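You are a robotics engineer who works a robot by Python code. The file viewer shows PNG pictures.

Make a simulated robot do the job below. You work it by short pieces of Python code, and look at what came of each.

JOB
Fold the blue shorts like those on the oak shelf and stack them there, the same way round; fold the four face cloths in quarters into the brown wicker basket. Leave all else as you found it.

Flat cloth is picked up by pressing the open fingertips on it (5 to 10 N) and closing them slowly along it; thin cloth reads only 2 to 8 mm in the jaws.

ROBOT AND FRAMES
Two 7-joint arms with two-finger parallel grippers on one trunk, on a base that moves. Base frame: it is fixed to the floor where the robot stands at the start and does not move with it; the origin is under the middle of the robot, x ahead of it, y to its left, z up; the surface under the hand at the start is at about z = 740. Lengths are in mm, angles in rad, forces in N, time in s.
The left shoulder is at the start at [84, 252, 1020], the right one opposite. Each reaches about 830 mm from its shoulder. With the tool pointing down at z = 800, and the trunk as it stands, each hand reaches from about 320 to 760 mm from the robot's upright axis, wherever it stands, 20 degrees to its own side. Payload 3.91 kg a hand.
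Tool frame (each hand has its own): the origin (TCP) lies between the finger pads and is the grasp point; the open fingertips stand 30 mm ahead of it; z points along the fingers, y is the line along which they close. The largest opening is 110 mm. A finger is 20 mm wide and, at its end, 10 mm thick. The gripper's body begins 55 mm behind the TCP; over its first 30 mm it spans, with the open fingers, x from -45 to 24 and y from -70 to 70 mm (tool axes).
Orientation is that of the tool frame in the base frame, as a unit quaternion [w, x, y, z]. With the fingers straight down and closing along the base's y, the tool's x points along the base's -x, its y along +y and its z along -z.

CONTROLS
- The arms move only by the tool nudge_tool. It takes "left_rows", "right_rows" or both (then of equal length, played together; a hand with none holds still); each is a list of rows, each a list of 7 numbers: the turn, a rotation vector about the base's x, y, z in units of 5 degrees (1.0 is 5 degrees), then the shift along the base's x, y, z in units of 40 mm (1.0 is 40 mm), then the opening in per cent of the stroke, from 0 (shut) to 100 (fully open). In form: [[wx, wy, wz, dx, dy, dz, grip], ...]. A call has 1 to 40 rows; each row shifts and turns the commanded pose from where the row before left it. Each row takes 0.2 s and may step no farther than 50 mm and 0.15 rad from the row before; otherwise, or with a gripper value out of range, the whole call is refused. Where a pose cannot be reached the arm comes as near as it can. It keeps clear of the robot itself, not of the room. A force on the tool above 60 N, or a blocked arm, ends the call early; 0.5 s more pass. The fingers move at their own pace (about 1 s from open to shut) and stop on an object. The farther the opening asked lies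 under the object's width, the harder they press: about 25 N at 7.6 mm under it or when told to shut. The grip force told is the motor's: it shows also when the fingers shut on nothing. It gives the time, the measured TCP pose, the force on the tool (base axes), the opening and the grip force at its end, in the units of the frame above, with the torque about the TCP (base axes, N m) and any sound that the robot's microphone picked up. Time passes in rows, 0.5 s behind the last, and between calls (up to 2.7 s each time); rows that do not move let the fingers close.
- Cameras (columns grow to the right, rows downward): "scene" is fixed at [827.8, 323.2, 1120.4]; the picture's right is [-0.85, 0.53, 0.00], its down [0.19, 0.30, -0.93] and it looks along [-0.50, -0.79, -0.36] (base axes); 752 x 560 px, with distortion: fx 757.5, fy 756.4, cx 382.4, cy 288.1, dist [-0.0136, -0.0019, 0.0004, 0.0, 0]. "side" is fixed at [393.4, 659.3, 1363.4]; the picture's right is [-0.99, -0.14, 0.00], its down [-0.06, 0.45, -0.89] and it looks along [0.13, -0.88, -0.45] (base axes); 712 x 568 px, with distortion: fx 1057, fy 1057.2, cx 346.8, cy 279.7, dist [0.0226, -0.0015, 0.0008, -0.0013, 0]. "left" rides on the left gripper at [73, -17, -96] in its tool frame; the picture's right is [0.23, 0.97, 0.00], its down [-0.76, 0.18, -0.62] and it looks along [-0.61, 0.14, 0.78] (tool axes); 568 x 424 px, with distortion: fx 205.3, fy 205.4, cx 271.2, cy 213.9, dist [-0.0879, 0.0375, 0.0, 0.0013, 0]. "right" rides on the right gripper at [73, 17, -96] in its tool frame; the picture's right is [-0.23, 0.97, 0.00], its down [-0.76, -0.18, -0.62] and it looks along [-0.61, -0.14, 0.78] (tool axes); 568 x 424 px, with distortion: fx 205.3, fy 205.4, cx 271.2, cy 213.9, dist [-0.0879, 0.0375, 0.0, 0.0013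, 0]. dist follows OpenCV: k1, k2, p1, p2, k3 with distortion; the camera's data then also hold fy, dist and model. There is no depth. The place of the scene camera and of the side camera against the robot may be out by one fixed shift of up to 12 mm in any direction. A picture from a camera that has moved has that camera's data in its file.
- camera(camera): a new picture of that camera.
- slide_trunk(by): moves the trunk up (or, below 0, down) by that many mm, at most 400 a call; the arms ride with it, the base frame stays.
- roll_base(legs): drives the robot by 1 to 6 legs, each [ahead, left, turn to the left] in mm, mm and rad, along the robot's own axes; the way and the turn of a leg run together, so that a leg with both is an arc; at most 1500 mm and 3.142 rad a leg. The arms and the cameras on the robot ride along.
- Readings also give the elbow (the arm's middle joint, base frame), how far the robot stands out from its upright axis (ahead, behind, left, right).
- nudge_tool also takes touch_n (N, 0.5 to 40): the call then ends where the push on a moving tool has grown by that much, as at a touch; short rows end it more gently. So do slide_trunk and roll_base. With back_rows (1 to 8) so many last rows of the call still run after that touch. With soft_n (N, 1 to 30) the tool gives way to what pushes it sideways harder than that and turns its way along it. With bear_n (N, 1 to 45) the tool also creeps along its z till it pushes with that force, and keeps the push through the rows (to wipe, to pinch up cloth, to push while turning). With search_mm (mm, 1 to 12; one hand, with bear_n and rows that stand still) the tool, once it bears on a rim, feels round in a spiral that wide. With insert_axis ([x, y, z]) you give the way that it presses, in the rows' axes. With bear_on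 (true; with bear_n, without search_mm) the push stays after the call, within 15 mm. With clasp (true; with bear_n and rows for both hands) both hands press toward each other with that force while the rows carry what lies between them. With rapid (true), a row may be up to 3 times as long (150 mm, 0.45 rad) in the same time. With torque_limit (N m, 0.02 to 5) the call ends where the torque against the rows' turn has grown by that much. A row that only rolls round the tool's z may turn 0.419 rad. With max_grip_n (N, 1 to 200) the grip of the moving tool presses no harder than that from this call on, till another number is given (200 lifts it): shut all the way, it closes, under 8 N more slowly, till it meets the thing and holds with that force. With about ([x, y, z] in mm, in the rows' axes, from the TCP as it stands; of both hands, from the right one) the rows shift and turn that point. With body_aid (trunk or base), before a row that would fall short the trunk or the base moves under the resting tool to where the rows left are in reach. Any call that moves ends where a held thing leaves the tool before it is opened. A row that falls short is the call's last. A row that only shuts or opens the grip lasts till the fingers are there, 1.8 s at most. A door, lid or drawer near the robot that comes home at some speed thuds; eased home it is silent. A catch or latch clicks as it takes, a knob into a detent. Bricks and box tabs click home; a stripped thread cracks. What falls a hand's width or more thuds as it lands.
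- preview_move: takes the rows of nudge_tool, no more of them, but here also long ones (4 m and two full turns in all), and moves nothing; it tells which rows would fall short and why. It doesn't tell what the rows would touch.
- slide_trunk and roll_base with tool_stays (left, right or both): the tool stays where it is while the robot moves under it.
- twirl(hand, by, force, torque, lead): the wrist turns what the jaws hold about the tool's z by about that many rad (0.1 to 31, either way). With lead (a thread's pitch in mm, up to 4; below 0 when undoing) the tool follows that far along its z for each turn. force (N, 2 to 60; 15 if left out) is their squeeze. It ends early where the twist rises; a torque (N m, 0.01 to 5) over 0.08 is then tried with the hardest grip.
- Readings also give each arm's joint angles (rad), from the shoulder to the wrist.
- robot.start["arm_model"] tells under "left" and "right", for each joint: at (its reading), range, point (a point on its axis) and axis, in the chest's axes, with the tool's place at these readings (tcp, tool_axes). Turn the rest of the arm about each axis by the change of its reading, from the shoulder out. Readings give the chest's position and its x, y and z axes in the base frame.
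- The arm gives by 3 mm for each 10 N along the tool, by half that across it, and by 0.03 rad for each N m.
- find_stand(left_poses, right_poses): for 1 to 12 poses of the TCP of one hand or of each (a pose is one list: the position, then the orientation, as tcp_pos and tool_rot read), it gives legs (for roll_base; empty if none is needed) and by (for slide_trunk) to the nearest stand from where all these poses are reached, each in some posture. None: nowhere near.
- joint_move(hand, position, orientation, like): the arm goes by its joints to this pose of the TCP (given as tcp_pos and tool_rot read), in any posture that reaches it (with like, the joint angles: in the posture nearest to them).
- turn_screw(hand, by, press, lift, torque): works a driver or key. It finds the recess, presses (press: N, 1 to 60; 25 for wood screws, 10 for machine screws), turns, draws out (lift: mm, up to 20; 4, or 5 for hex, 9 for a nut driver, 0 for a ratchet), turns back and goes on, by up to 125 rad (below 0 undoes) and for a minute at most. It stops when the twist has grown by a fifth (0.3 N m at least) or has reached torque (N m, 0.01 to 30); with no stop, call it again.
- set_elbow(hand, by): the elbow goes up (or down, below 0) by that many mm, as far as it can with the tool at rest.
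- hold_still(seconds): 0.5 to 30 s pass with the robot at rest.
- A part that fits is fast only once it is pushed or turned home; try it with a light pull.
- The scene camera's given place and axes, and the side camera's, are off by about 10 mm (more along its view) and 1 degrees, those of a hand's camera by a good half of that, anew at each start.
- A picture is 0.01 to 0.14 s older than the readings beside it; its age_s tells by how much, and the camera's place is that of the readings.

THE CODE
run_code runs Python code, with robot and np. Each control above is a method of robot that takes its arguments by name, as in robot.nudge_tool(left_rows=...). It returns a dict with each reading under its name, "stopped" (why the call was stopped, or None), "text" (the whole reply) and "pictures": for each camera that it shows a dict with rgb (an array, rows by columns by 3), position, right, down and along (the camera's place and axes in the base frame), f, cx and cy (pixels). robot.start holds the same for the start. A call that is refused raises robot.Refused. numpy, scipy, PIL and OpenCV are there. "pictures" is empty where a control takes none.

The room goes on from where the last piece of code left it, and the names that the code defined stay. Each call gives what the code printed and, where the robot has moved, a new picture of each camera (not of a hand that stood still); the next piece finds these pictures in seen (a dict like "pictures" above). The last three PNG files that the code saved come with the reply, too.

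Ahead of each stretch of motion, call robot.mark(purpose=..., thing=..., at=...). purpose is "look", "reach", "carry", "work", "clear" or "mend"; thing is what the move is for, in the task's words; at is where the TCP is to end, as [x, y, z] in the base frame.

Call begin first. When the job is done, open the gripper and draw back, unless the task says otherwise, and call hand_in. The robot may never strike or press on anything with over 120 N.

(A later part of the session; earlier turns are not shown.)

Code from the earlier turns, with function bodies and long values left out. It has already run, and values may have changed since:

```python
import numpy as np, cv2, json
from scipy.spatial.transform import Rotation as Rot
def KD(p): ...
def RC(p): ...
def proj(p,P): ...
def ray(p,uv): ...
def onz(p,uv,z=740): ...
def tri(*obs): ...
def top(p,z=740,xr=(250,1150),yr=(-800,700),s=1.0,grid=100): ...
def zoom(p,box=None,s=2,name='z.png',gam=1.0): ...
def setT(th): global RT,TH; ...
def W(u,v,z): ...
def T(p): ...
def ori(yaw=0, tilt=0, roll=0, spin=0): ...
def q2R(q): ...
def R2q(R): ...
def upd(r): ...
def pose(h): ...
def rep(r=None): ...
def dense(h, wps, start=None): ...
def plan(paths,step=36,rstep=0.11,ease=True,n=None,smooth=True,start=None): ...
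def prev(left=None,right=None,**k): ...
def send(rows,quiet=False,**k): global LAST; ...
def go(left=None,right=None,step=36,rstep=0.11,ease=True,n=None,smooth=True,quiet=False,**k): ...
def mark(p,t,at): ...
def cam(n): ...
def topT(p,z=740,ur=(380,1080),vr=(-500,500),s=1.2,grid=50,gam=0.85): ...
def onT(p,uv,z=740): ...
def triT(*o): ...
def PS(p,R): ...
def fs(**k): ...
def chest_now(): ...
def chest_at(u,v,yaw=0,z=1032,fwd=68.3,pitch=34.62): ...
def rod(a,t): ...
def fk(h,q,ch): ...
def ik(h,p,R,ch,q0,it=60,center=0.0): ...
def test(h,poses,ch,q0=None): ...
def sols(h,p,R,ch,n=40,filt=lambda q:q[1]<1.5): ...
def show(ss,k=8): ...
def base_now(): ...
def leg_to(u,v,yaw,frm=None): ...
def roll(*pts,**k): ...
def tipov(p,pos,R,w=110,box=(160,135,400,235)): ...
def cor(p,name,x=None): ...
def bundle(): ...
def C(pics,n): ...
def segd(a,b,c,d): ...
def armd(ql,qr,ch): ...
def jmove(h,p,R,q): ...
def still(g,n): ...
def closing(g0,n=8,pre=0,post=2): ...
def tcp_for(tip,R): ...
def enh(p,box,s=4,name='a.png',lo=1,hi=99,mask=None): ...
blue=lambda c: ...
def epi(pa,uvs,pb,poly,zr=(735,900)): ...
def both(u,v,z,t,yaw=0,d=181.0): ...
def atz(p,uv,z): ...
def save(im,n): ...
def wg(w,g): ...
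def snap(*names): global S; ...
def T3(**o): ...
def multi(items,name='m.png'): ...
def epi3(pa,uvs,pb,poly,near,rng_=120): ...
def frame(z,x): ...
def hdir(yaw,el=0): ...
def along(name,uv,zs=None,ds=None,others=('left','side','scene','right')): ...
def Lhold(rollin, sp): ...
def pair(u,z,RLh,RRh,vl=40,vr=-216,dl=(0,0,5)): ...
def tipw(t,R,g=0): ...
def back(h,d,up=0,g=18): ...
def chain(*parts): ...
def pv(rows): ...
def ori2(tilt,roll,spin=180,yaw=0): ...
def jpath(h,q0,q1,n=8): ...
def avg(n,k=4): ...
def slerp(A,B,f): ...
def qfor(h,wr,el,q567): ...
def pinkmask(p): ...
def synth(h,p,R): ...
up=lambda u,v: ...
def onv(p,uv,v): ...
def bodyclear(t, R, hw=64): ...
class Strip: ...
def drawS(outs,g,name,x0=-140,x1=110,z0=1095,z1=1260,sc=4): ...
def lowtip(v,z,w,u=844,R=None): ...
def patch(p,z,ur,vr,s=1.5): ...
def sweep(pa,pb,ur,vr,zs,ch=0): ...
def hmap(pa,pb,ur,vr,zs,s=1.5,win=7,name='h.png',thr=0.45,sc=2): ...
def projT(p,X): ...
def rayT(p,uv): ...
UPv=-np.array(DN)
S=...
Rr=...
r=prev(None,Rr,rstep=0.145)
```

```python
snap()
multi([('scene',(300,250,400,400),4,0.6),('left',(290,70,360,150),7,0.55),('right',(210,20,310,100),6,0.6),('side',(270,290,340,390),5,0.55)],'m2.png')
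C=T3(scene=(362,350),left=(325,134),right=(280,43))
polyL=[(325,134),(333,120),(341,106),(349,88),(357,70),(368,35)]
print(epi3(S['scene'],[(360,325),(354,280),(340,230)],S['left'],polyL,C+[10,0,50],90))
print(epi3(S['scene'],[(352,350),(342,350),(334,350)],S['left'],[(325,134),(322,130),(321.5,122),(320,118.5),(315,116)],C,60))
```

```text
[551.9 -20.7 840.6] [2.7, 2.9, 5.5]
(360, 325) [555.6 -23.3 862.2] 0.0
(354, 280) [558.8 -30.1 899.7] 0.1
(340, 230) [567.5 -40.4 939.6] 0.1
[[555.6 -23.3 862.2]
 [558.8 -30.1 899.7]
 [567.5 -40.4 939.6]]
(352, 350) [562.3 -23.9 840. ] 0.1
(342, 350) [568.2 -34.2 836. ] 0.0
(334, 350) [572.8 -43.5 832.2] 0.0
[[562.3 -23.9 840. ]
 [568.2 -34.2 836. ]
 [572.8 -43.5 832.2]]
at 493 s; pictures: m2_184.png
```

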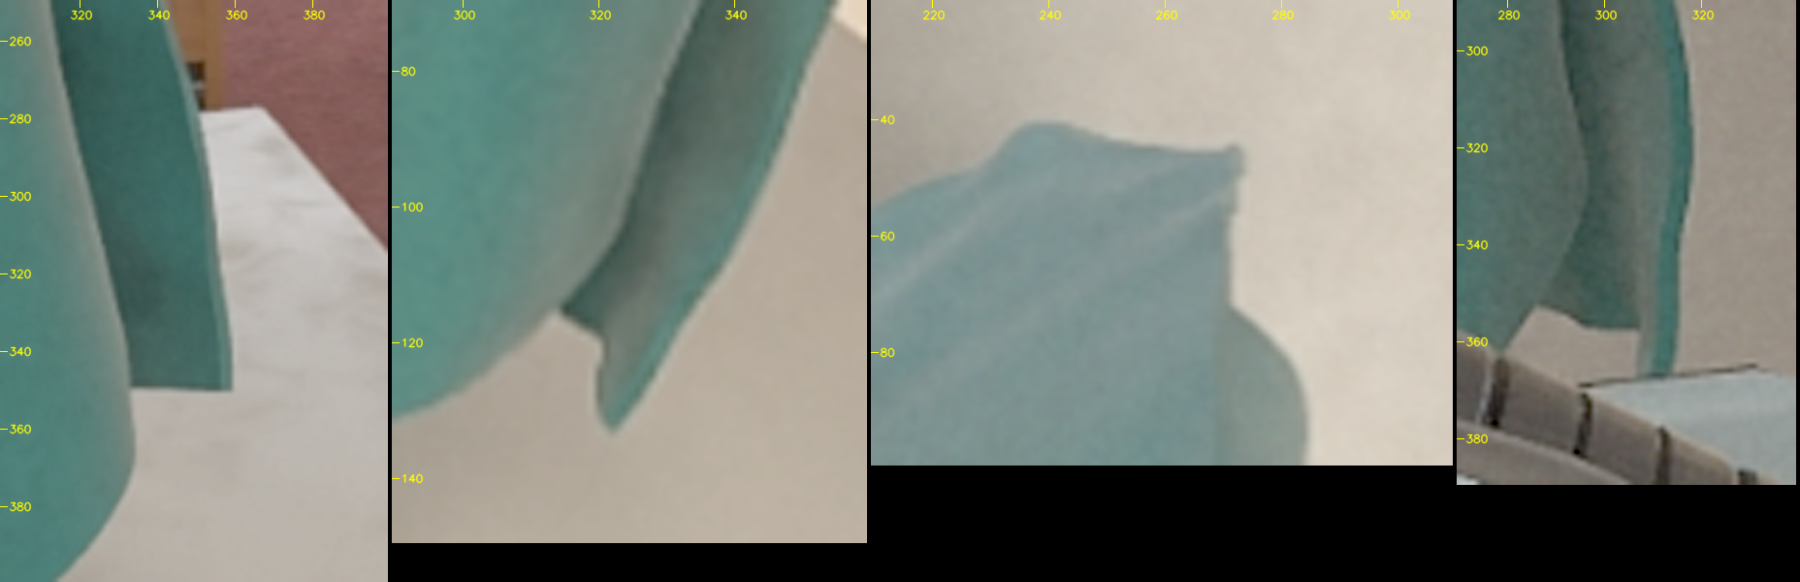

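```python
C=T3(scene=(359,350),left=(322,133),right=(273,45))
print(epi3(S['scene'],[(352,350),(342,350),(334,349)],S['left'],[(322,133),(320,129),(320.5,121),(319,118.5),(314,115)],C,60))
Rg_l=frame(hdir(-58,-20),UPv);zd=Rg_l.apply([0,0,1])@RT
hd=np.array([np.cos(np.radians(-58)),np.sin(np.radians(-58)),0])
tp=C+22*hd+[0,0,5]
print(tp)
L=[tipw(tp-70*zd+[0,0,4],Rg_l,30),tipw(tp,Rg_l,30)]
pl,Rl0=pose('left')
q=test('left',[(pl+(L[0][0]-pl)*f,slerp(Rl0,Rg_l,f)) for f in(.25,.5,.75,1)]+[L[1][:2]],chest_now())
r=prev(L,None,step=25)
```

```text
[556.6 -25.5 836.8] [1.6, 4.5, 3.5]
(352, 350) [563.8 -18.4 842.8] 0.0
(342, 350) [569.5 -29.2 838.5] 0.1
(334, 349) [574.  -38.5 835.7] 0.0
[[563.8 -18.4 842.8]
 [569.5 -29.2 838.5]
 [574.  -38.5 835.7]]
[568.25822381 -44.15705812 841.8       ]
left [512.5 156.4 932.1] err 0.0 0.0 q [ 0.34  1.02 -0.98  2.32 -2.83  0.39  0.4 ] elbow [ 268.  563. 1066.] wrist [ 416.  298. 1015.]
left [514.5 116.1 914.8] err 0.0 0.0 q [ 0.29  0.86 -0.96  2.24 -2.83  0.42  0.28] elbow [ 265.  527. 1022.] wrist [418. 261. 992.]
left [516.5  75.8 897.4] err 0.0 0.0 q [ 0.26  0.7  -0.96  2.15 -2.83  0.42  0.17] elbow [261. 487. 987.] wrist [421. 224. 968.]
left [518.5  35.5 880. ] err 0.0 0.0 q [ 0.24  0.56 -0.97  2.04 -2.83  0.39  0.07] elbow [258. 447. 961.] wrist [424. 187. 945.]
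left [553.3 -20.2 852.1] err 0.0 0.0 q [ 0.34  0.37 -1.02  1.8  -2.83  0.36  0.04] elbow [290. 389. 943.] wrist [459. 131. 917.]
11 rows: every row is in reach
at 493 s; pictures: scene, side
```

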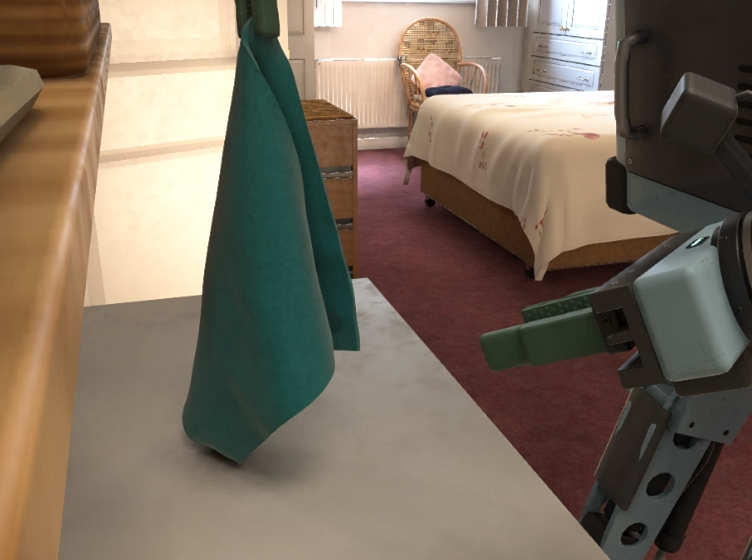

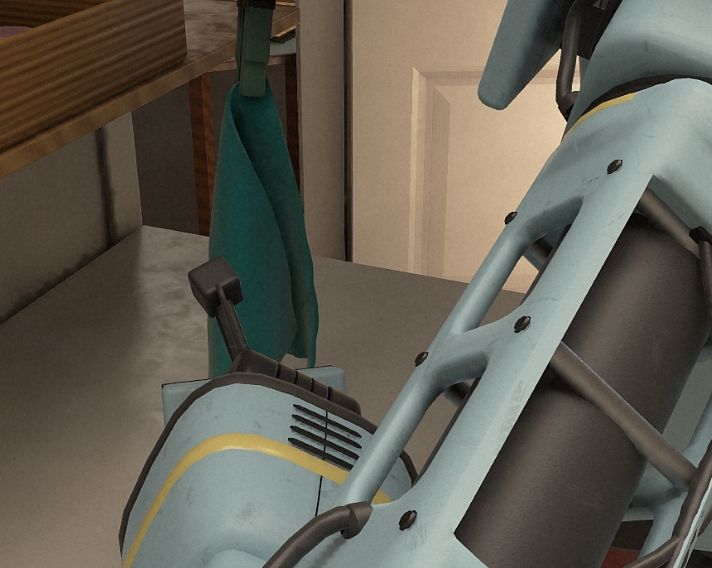

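```python
mark('mend','teal face cloth',L[-1][0])
go([tipw(tp-55*zd+[0,0,3],Rg_l,30)],None,step=30)
snap()
multi([('scene',(300,250,440,400),4,0.6),('left',(220,80,340,210),5,0.55),('right',(210,0,350,100),4,0.6)],'m2.png')
```

```text
t 495.1 stopped: None
  left uvz [525.9  23.  874.1] z [ 0.5  -0.8  -0.34] y [-0.85 -0.53  0.  ] F [ 0.  -0.9 -0.2] w 32.5 gf 0.0 elb [228.6 406.9 940.8] q [ 0.13  0.42 -0.81  1.99 -2.59  0.46 -0.3 ]
  right uvz [ 624.3  -56.5 1117.4] z [ 0.    0.27 -0.96] y [-0.71  0.68  0.19] F [-0.1 -0.5 -0.6] w 3.3 gf 9.9 elb [ 503.5 -367.5 1184. ] q [ 1.43  0.56 -1.06  1.89 -1.62  1.71 -2.66]
at 496 s; pictures: scene, left, side, m2_185.png
```

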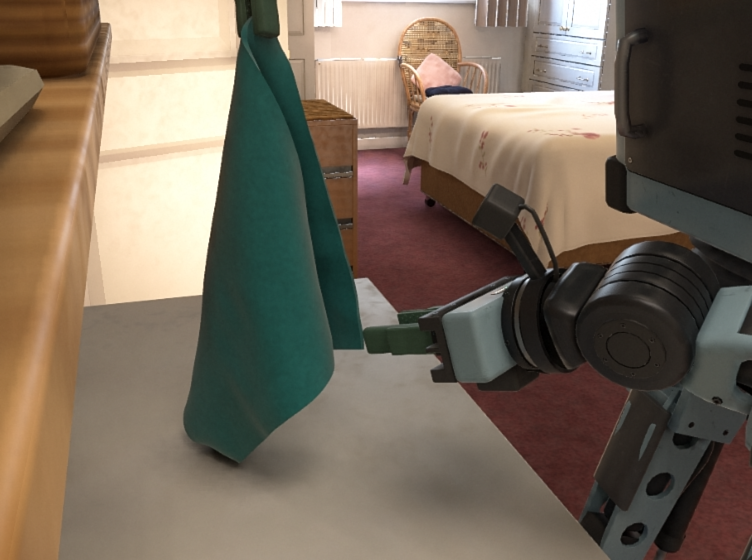

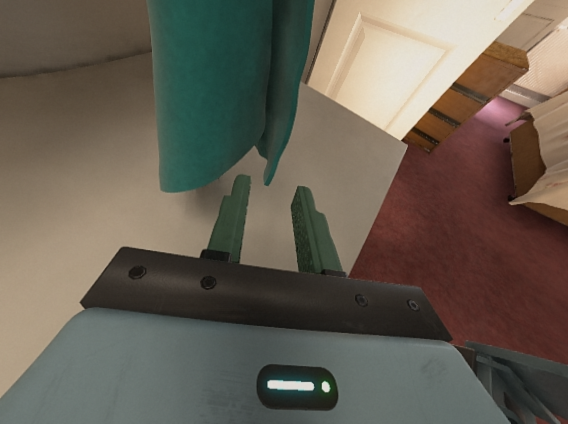

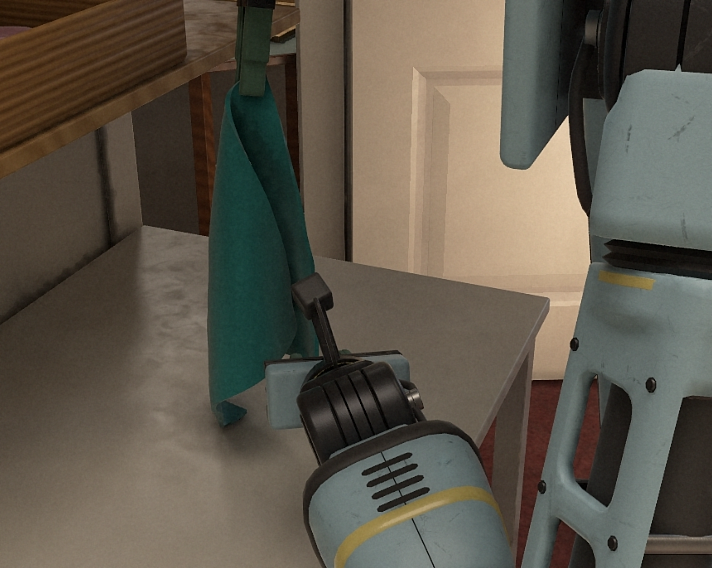

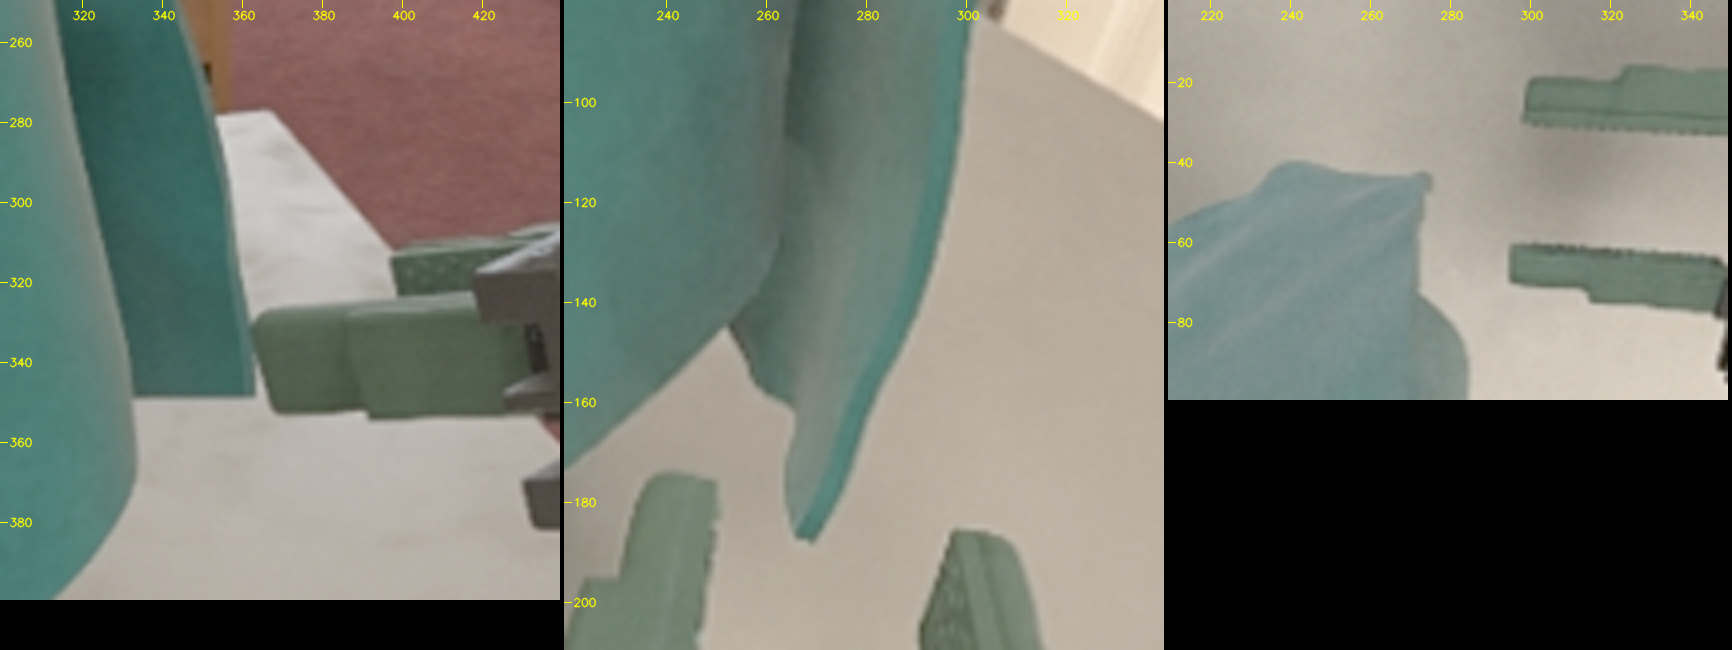

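```python
C=T3(scene=(362,348),left=(268,187),right=(275,45))
C=T3(scene=(362,348),left=(268,187))
tp=C+22*hd+[0,0,4]+2*np.array([.85,.53,0]);print(tp)
go([tipw(tp,Rg_l,30)],None,step=18,quiet=True)
snap('left','scene');multi([('scene',(300,250,440,400),4,0.6),('left',(220,100,340,240),5,0.55)],'m2.png')
```

```text
[552.8 -23.7 838.4] [2.2, 2.6, 1.3]
[553.3 -20.1 841. ] [1.9, 1.9]
[566.65822381 -37.69705812 845.        ]
at 497 s; pictures: scene, left, side, m2_186.png
```

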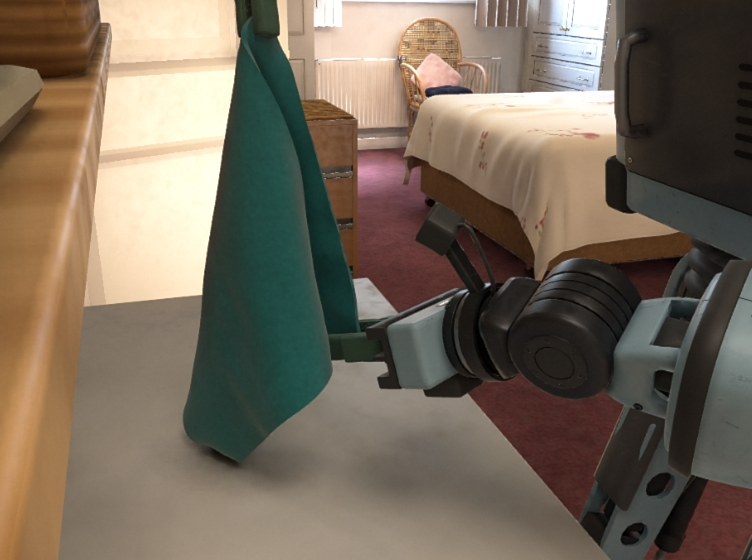

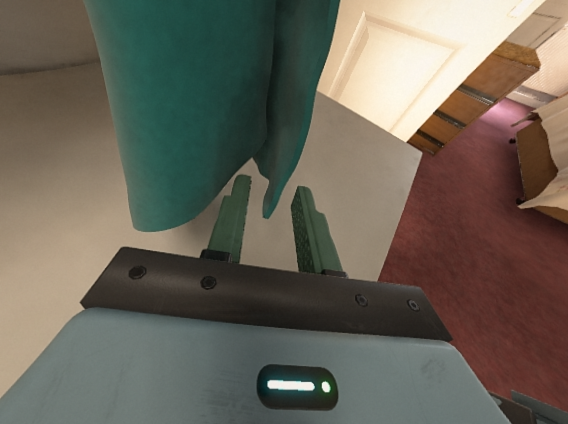

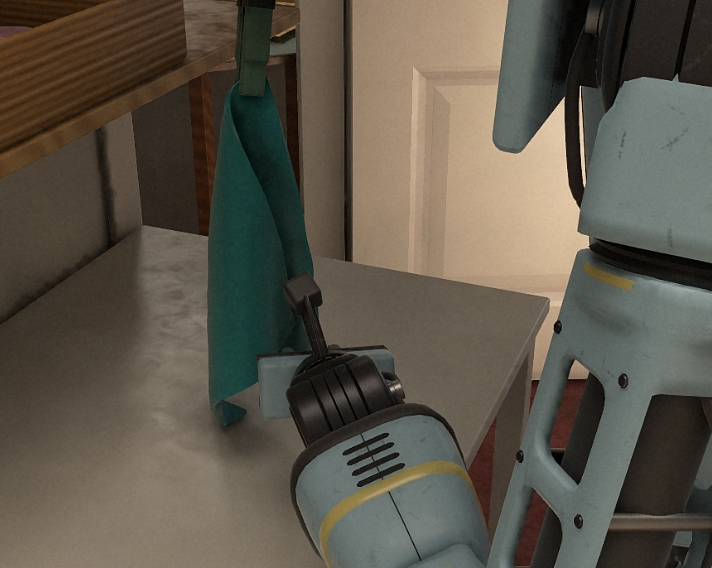

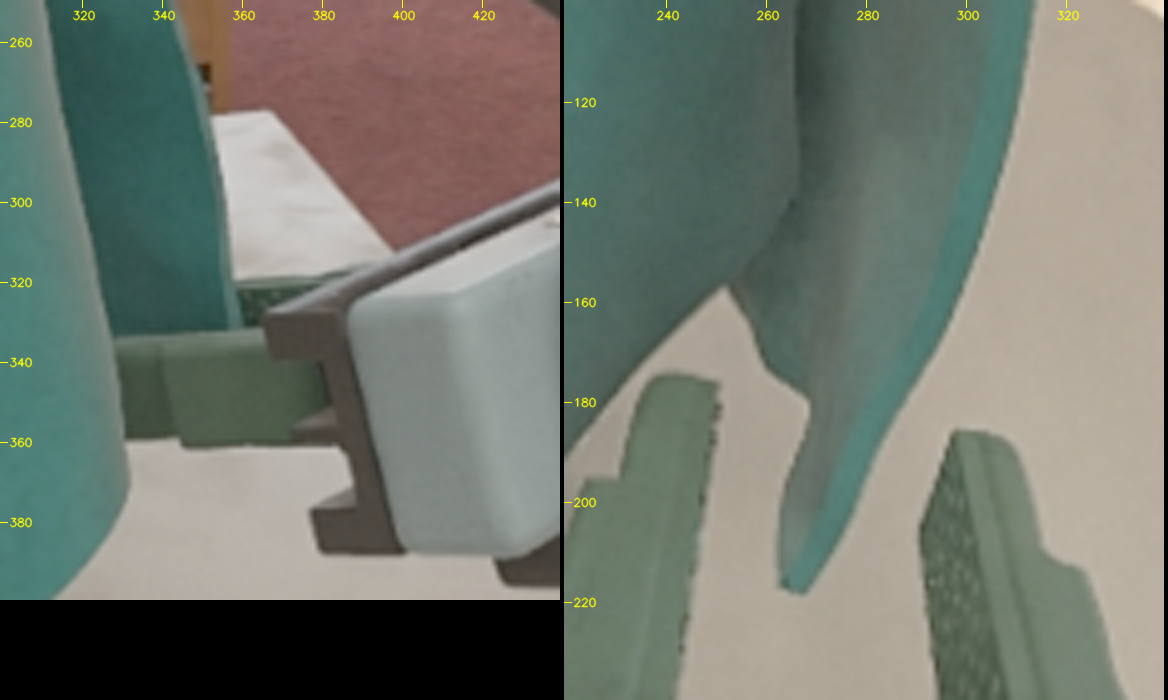

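```python
send({'left_rows':closing(30,3,post=2)})
RLf=ori(0,0,-12,-90);RRf=ori(0,0,12,-270)
L=[tipw((575,40,862),slerp(Rg_l,RLf,.25)),tipw((588,115,930),slerp(Rg_l,RLf,.6)),tipw((597,150,1000),slerp(Rg_l,RLf,.88)),tipw((600,153,1048),RLf)]
Rr=[tipw((616,-58,1082),ori(0,0,15,-370)),tipw((608,-68,1070),ori(0,0,14,-330)),tipw((602,-76,1055),ori(0,0,13,-295)),tipw((600,-80,1042),RRf)]
for a_,b_ in zip(L,Rr): print(np.linalg.norm((a_[0]+a_[1].apply([0,0,30]))-(b_[0]+b_[1].apply([0,0,30]))).round())
test('left',[w[:2] for w in L],chest_now());test('right',[w[:2] for w in Rr],chest_now())
r=prev(L,Rr,step=30,rstep=0.13)
rows=plan({'left':L,'right':Rr},30,0.13)
pl=pose('left');pr=pose('right');A_=[pl[0].copy(),pl[1]];B_=[pr[0].copy(),pr[1]];ds=[]
for x,y in zip(rows['left_rows'],rows['right_rows']):
    for X,w in((A_,x),(B_,y)): X[0]=X[0]+np.array(w[3:6])*40;X[1]=Rot.from_rotvec(np.radians(5)*np.array(w[:3]))*X[1]
    ds.append(np.linalg.norm(A_[0]+A_[1].apply([0,0,30])-B_[0]-B_[1].apply([0,0,30])).round())
print(np.array(ds))
```

```text
t 498.9 stopped: None
  left uvz [551.8 -13.6 854.2] z [ 0.5  -0.8  -0.34] y [-0.85 -0.53 -0.  ] F [-0.1 -0.3  0.1] w 2.9 gf 25.0 elb [254.5 371.5 932. ] q [ 0.21  0.3  -0.85  1.81 -2.58  0.42 -0.34]
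  right uvz [ 624.3  -56.6 1116.9] z [-0.    0.27 -0.96] y [-0.71  0.68  0.19] F [-0.4 -0.4 -0.5] w 3.3 gf 9.2 elb [ 503.5 -367.5 1184. ] q [ 1.43  0.56 -1.06  1.89 -1.62  1.71 -2.66]
244.0
231.0
233.0
233.0
left [564.   62.2 878.9] err 0.0 0.0 q [ 0.37  0.53 -0.85  2.   -2.41  0.76 -0.32] elbow [299. 442. 968.] wrist [494. 203. 986.]
left [582.6 131.5 954.5] err 0.0 0.0 q [ 0.71  0.67 -0.84  2.11 -2.12  1.28 -0.33] elbow [ 377.  481. 1032.] wrist [ 548.  236. 1110.]
left [ 595.5  159.6 1028.4] err 0.0 0.0 q [ 1.02  0.62 -0.87  2.06 -1.9   1.7  -0.34] elbow [ 445.  467. 1086.] wrist [ 586.  220. 1208.]
left [ 600.   159.2 1077.3] err 0.0 0.0 q [ 1.19  0.54 -0.88  2.   -1.79  1.89 -0.32] elbow [ 480.  444. 1119.] wrist [ 600.  199. 1263.]
right [ 616.   -65.8 1111. ] err 0.0 0.0 q [ 1.41  0.59 -1.06  1.93 -1.62  1.72 -2.05] elbow [ 497. -376. 1180.] wrist [ 616. -115. 1294.]
right [ 608.   -75.3 1099.1] err 0.0 0.0 q [ 1.38  0.62 -1.05  1.97 -1.64  1.72 -1.35] elbow [ 490. -384. 1172.] wrist [ 608. -121. 1284.]
right [ 602.   -82.7 1084.2] err 0.0 0.0 q [ 1.34  0.64 -1.05  2.   -1.67  1.73 -0.74] elbow [ 483. -390. 1162.] wrist [ 602. -126. 1269.]
right [ 600.   -86.2 1071.3] err 0.0 0.0 q [ 1.31  0.65 -1.06  2.01 -1.71  1.73 -0.31] elbow [ 480. -391. 1154.] wrist [ 600. -126. 1257.]
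20 rows: every row is in reach
[251. 249. 248. 246. 245. 244. 241. 238. 235. 233. 231. 231. 231. 232.
 233. 233. 231. 231. 232. 233.]
at 499 s; pictures: scene, left, side
```

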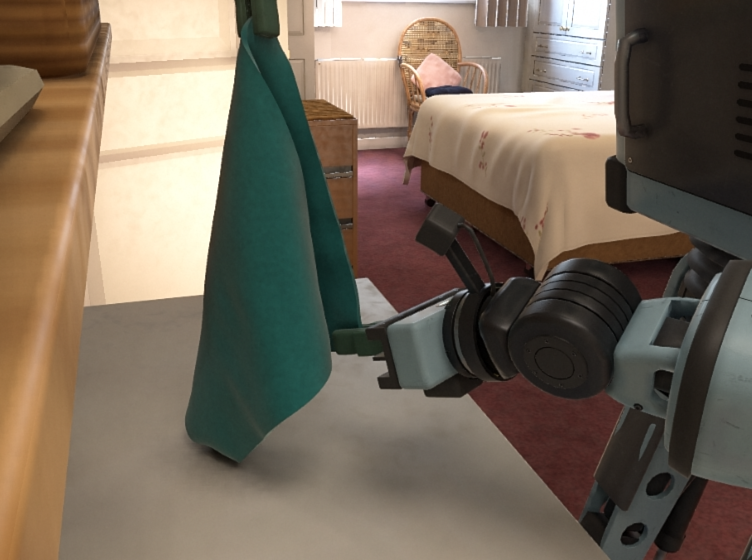

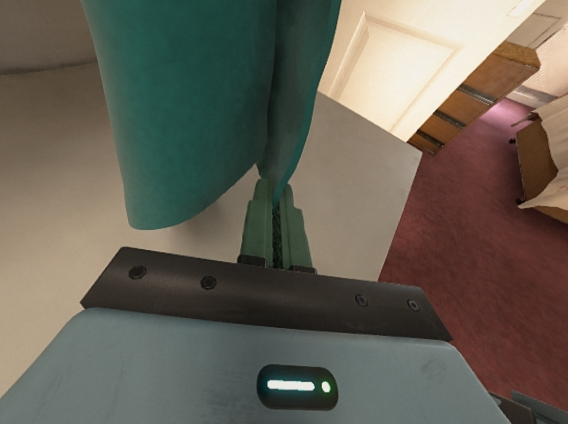

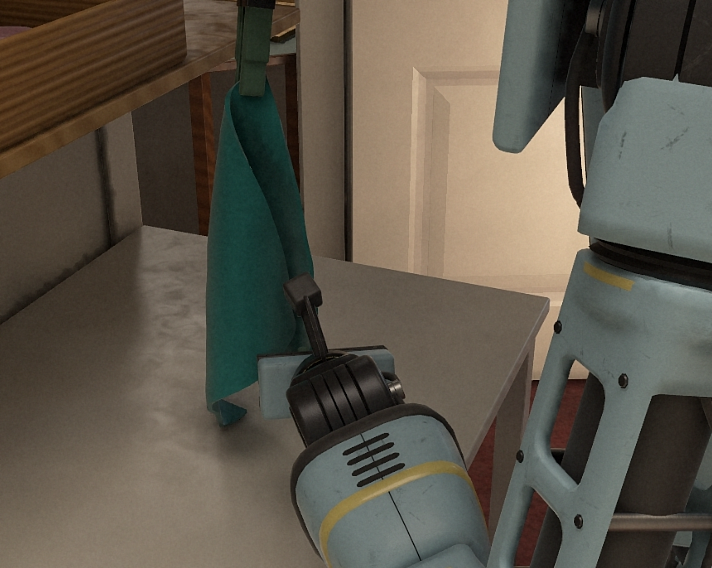

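```python
mark('work','teal face cloth',L[-1][0]);send(rows)
snap();multi([('scene',(220,60,480,560),1.8,0.6),('side',(100,100,380,520),2.1,0.55)],'m2.png')
```

```text
t 503.4 stopped: None
  left uvz [ 599.6  159.7 1077.7] z [-0.   -0.2  -0.98] y [-1.  0.  0.] F [-0.3  0.1 -0.3] w 2.9 gf 24.6 elb [ 485.1  462.4 1153. ] q [ 1.31  0.61 -1.04  2.   -1.71  1.76 -0.29]
  right uvz [ 600.   -86.  1071.1] z [ 0.    0.21 -0.98] y [1. 0. 0.] F [-0.1 -0.  -0.7] w 3.3 gf 9.8 elb [ 480.5 -390.2 1154. ] q [ 1.31  0.65 -1.06  2.02 -1.71  1.74 -0.3 ]
at 505 s; pictures: scene, right, left, side, m2_187.png
```

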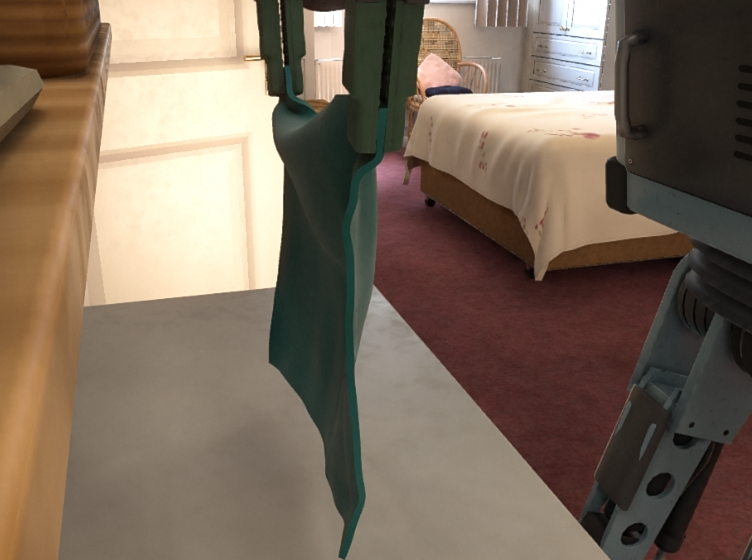

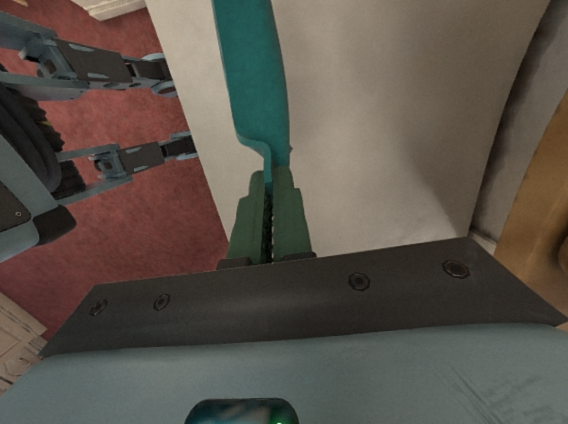

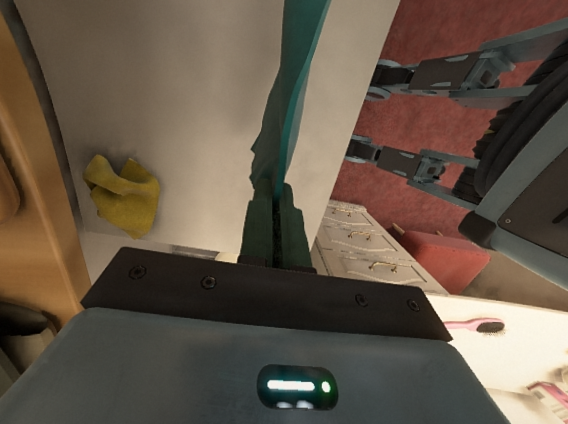

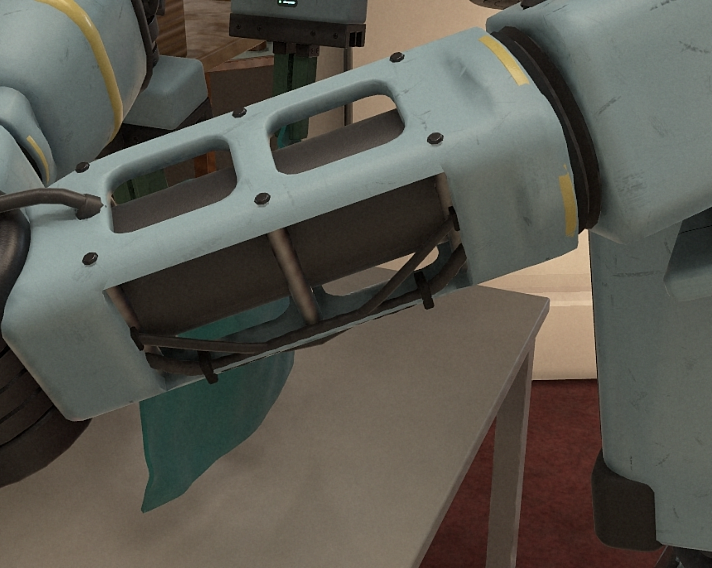

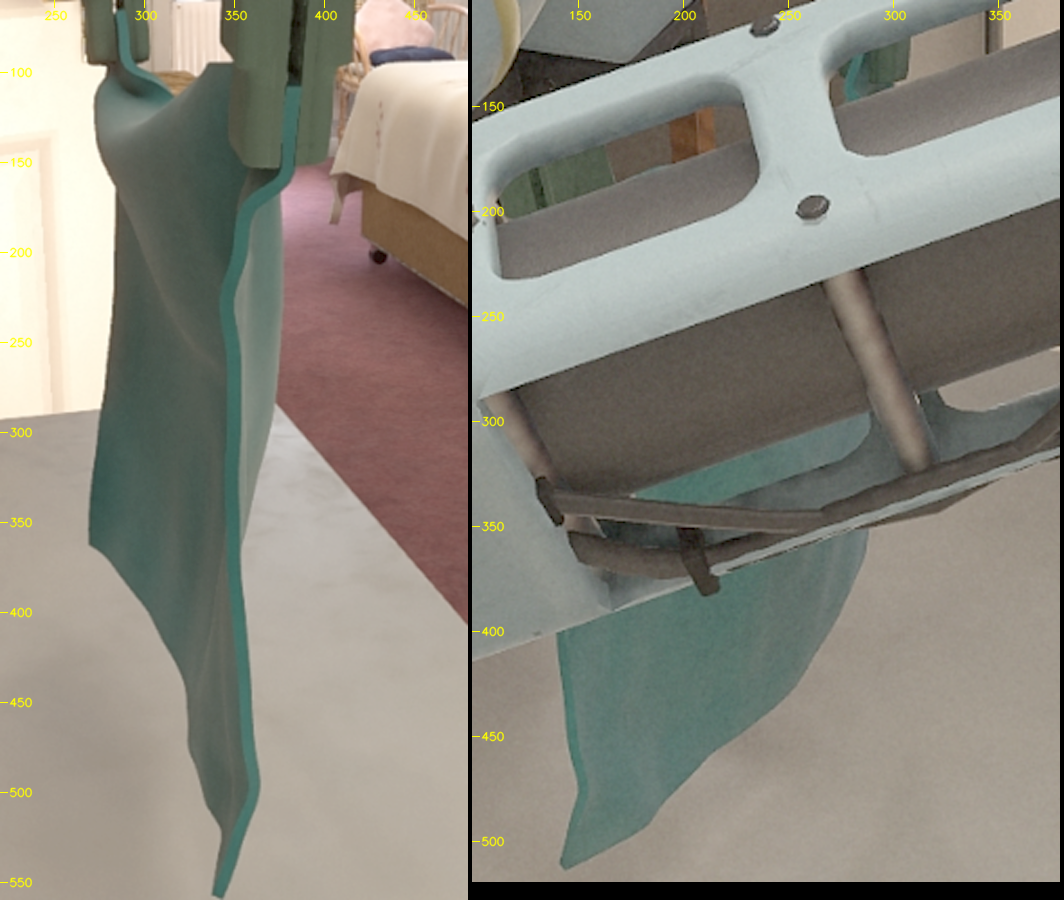

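```python
print(T3(scene=(342,559),side=(143,512),left=(250,178)))
print(T3(scene=(269,362),right=(291,148)))
print(T3(scene=(342,559),side=(143,512)))
multi([('left',(220,80,340,240),5,0.55),('right',(210,80,330,240),5,0.55)],'m2.png')
```

```text
[616.  203.4 828.7] [15.2, 14.4, 10.7]
[616.  203.4 828.7]
[617.7 -97.9 800.7] [2.7, 2.7]
[617.7 -97.9 800.7]
[623.  169.9 800.3] [0.5, 0.5]
[623.  169.9 800.3]
at 505 s; pictures: m2_188.png
```

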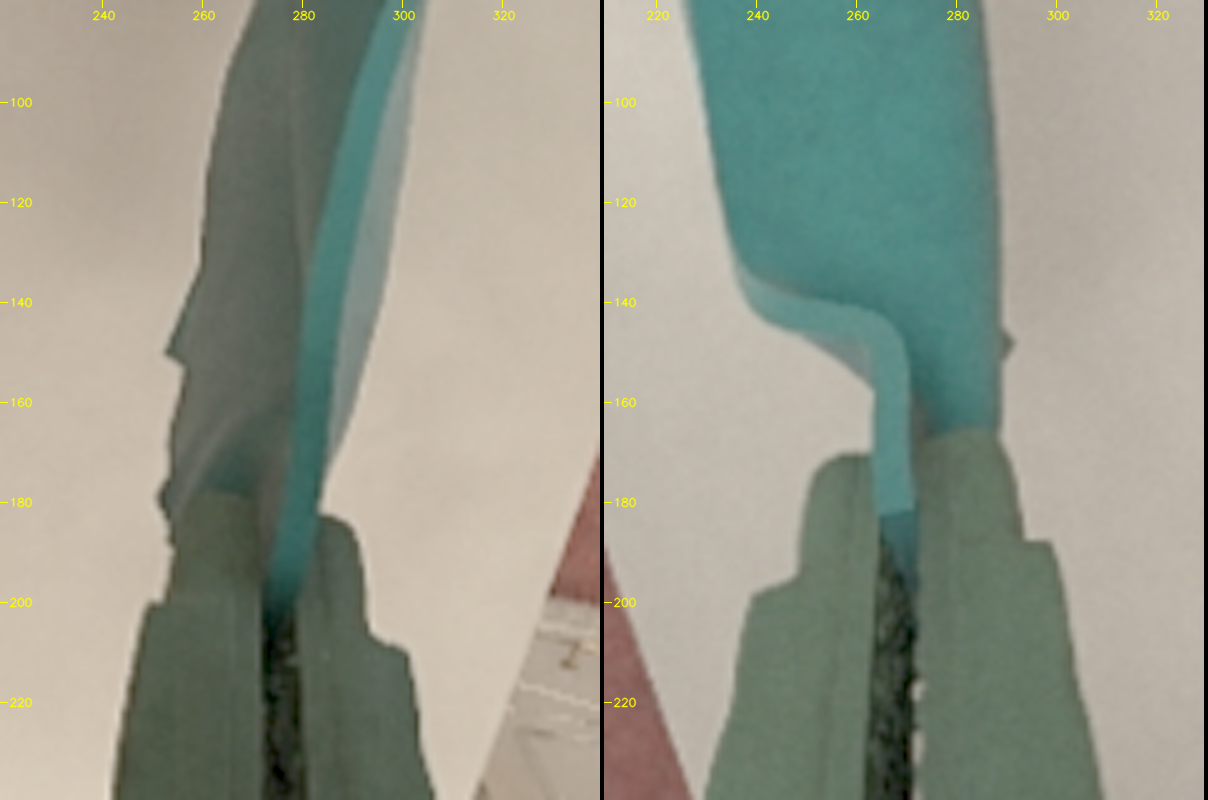

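```python
RRf=ori(0,0,26,-270)
L=[tipw((608,161,1028),RLf)];Rr=[tipw((608,-88,1020),RRf)]
r=prev(L,Rr,step=10,rstep=0.06)
if 'fall short' not in r['text']:
    go(L,Rr,step=10,rstep=0.06)
    snap();multi([('scene',(220,60,480,560),1.8,0.6),('left',(220,80,340,240),4,0.55),('right',(210,60,330,240),4,0.55)],'m2.png')
```

```text
6 rows: every row is in reach
t 506.9 stopped: None
  left uvz [ 608.5  167.  1057.9] z [ 0.   -0.2  -0.98] y [-1.   -0.01 -0.  ] F [-0.3  0.1 -0.1] w 2.9 gf 24.8 elb [ 478.3  467.8 1144.9] q [ 1.28  0.63 -1.05  1.98 -1.75  1.73 -0.33]
  right uvz [ 608.2 -100.9 1047.8] z [-0.    0.44 -0.9 ] y [1. 0. 0.] F [-0.2  0.6 -0.2] w 3.3 gf 9.2 elb [ 440.6 -426.6 1129.1] q [ 1.15  0.78 -0.96  2.01 -1.66  1.5  -0.48]
at 508 s; pictures: scene, right, left, side, m2_189.png
```

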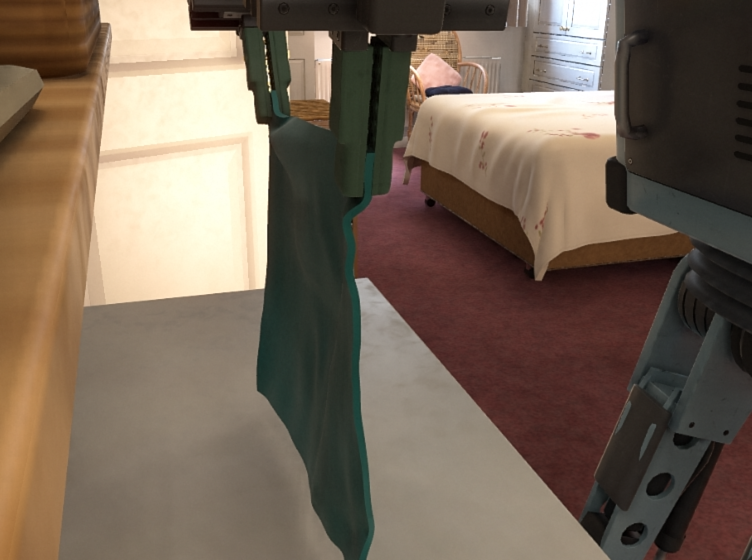

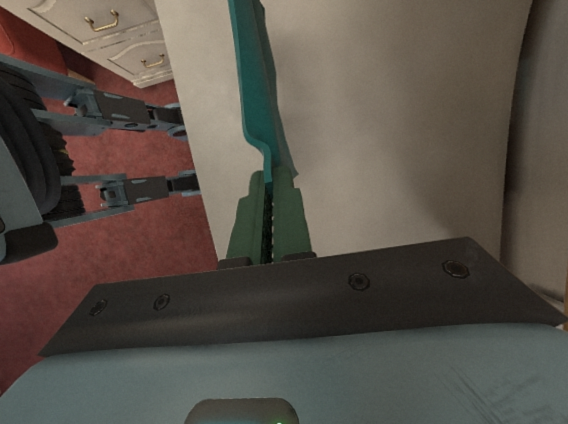

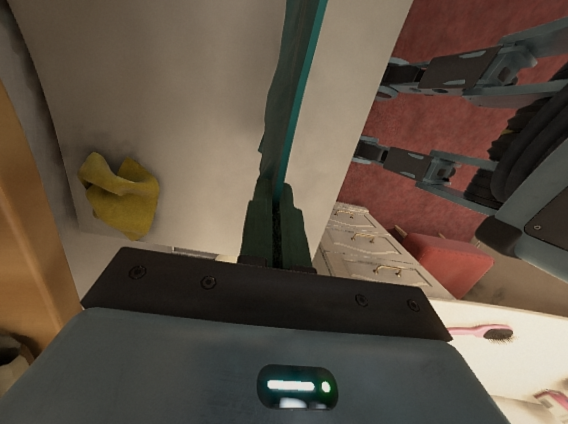

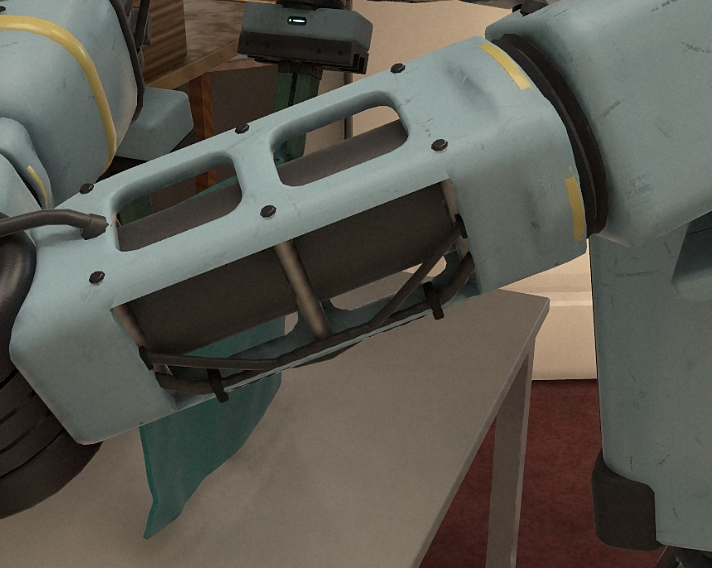

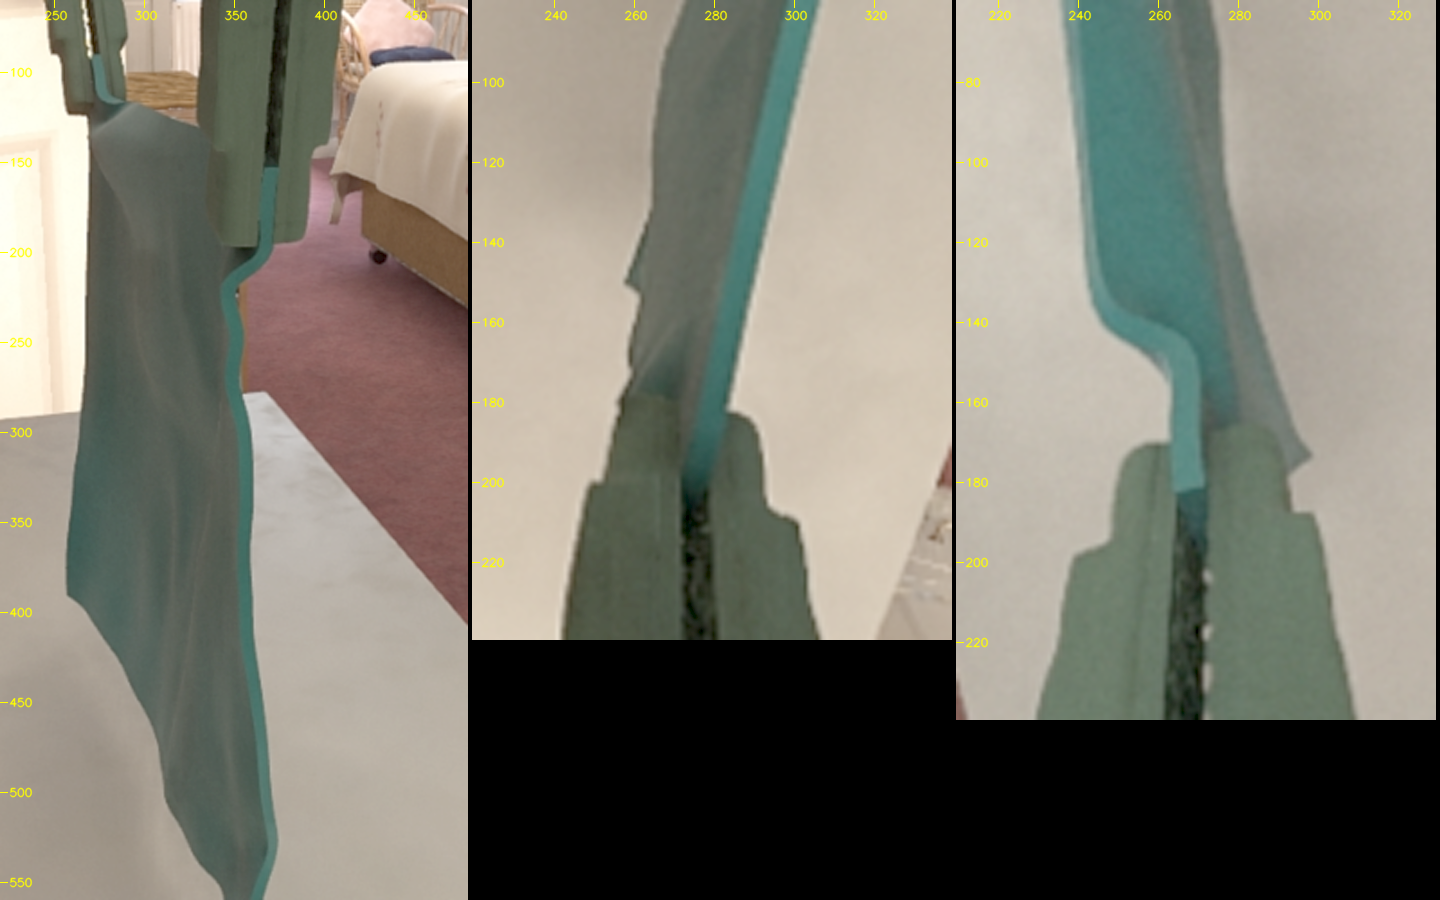

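```python
cr=T3(scene=(258,390),right=(297,173));cl=T3(side=(146,539),left=(258,150))
dzr=(1020-cr[2])-250;dzl=(1028-cl[2])-250;print(dzr,dzl)
path=[(612,1003),(606,988),(570,975),(518,926),(460,870)]
dzr,dzl=np.clip([dzr,dzl],-12,6)
L=[tipw((u,160,z+dzl),RLf) for u,z in path];Rr=[tipw((u,-87,z+dzr),RRf) for u,z in path]
r=prev(L,Rr,step=20)
if 'fall short' not in r['text']:
    go(L,Rr,step=20)
    snap();save(topT(S['scene'],742,(420,700),(-160,230),2.2,20),'t1.png');save(np.hstack([topT(S[k],742,(420,700),(-160,230),1.8,20) for k in('left','right')]),'t2.png')
```

```text
[629.5 -92.1 776.6] [3.0, 3.0]
[617.3 175.3 779.1] [1.1, 1.1]
-6.600000000000023 -1.1000000000000227
13 rows: every row is in reach
t 510.8 stopped: None
  left uvz [459.  166.5 898. ] z [ 0.01 -0.21 -0.98] y [-1.    0.   -0.01] F [-0.2  0.3  0.2] w 2.9 gf 24.8 elb [ 387.6  505.9 1063.9] q [ 0.86  0.78 -1.3   2.33 -2.23  1.49 -0.16]
  right uvz [459.7 -99.7 889.6] z [ 0.    0.44 -0.9 ] y [ 1. -0.  0.] F [-0.3 -0.2 -0.4] w 3.3 gf 9.3 elb [ 337.3 -466.3 1074.9] q [ 0.69  0.95 -1.16  2.32 -2.14  1.16 -0.36]
at 511 s; pictures: scene, right, left, side, t1_190.png, t2_191.png
```

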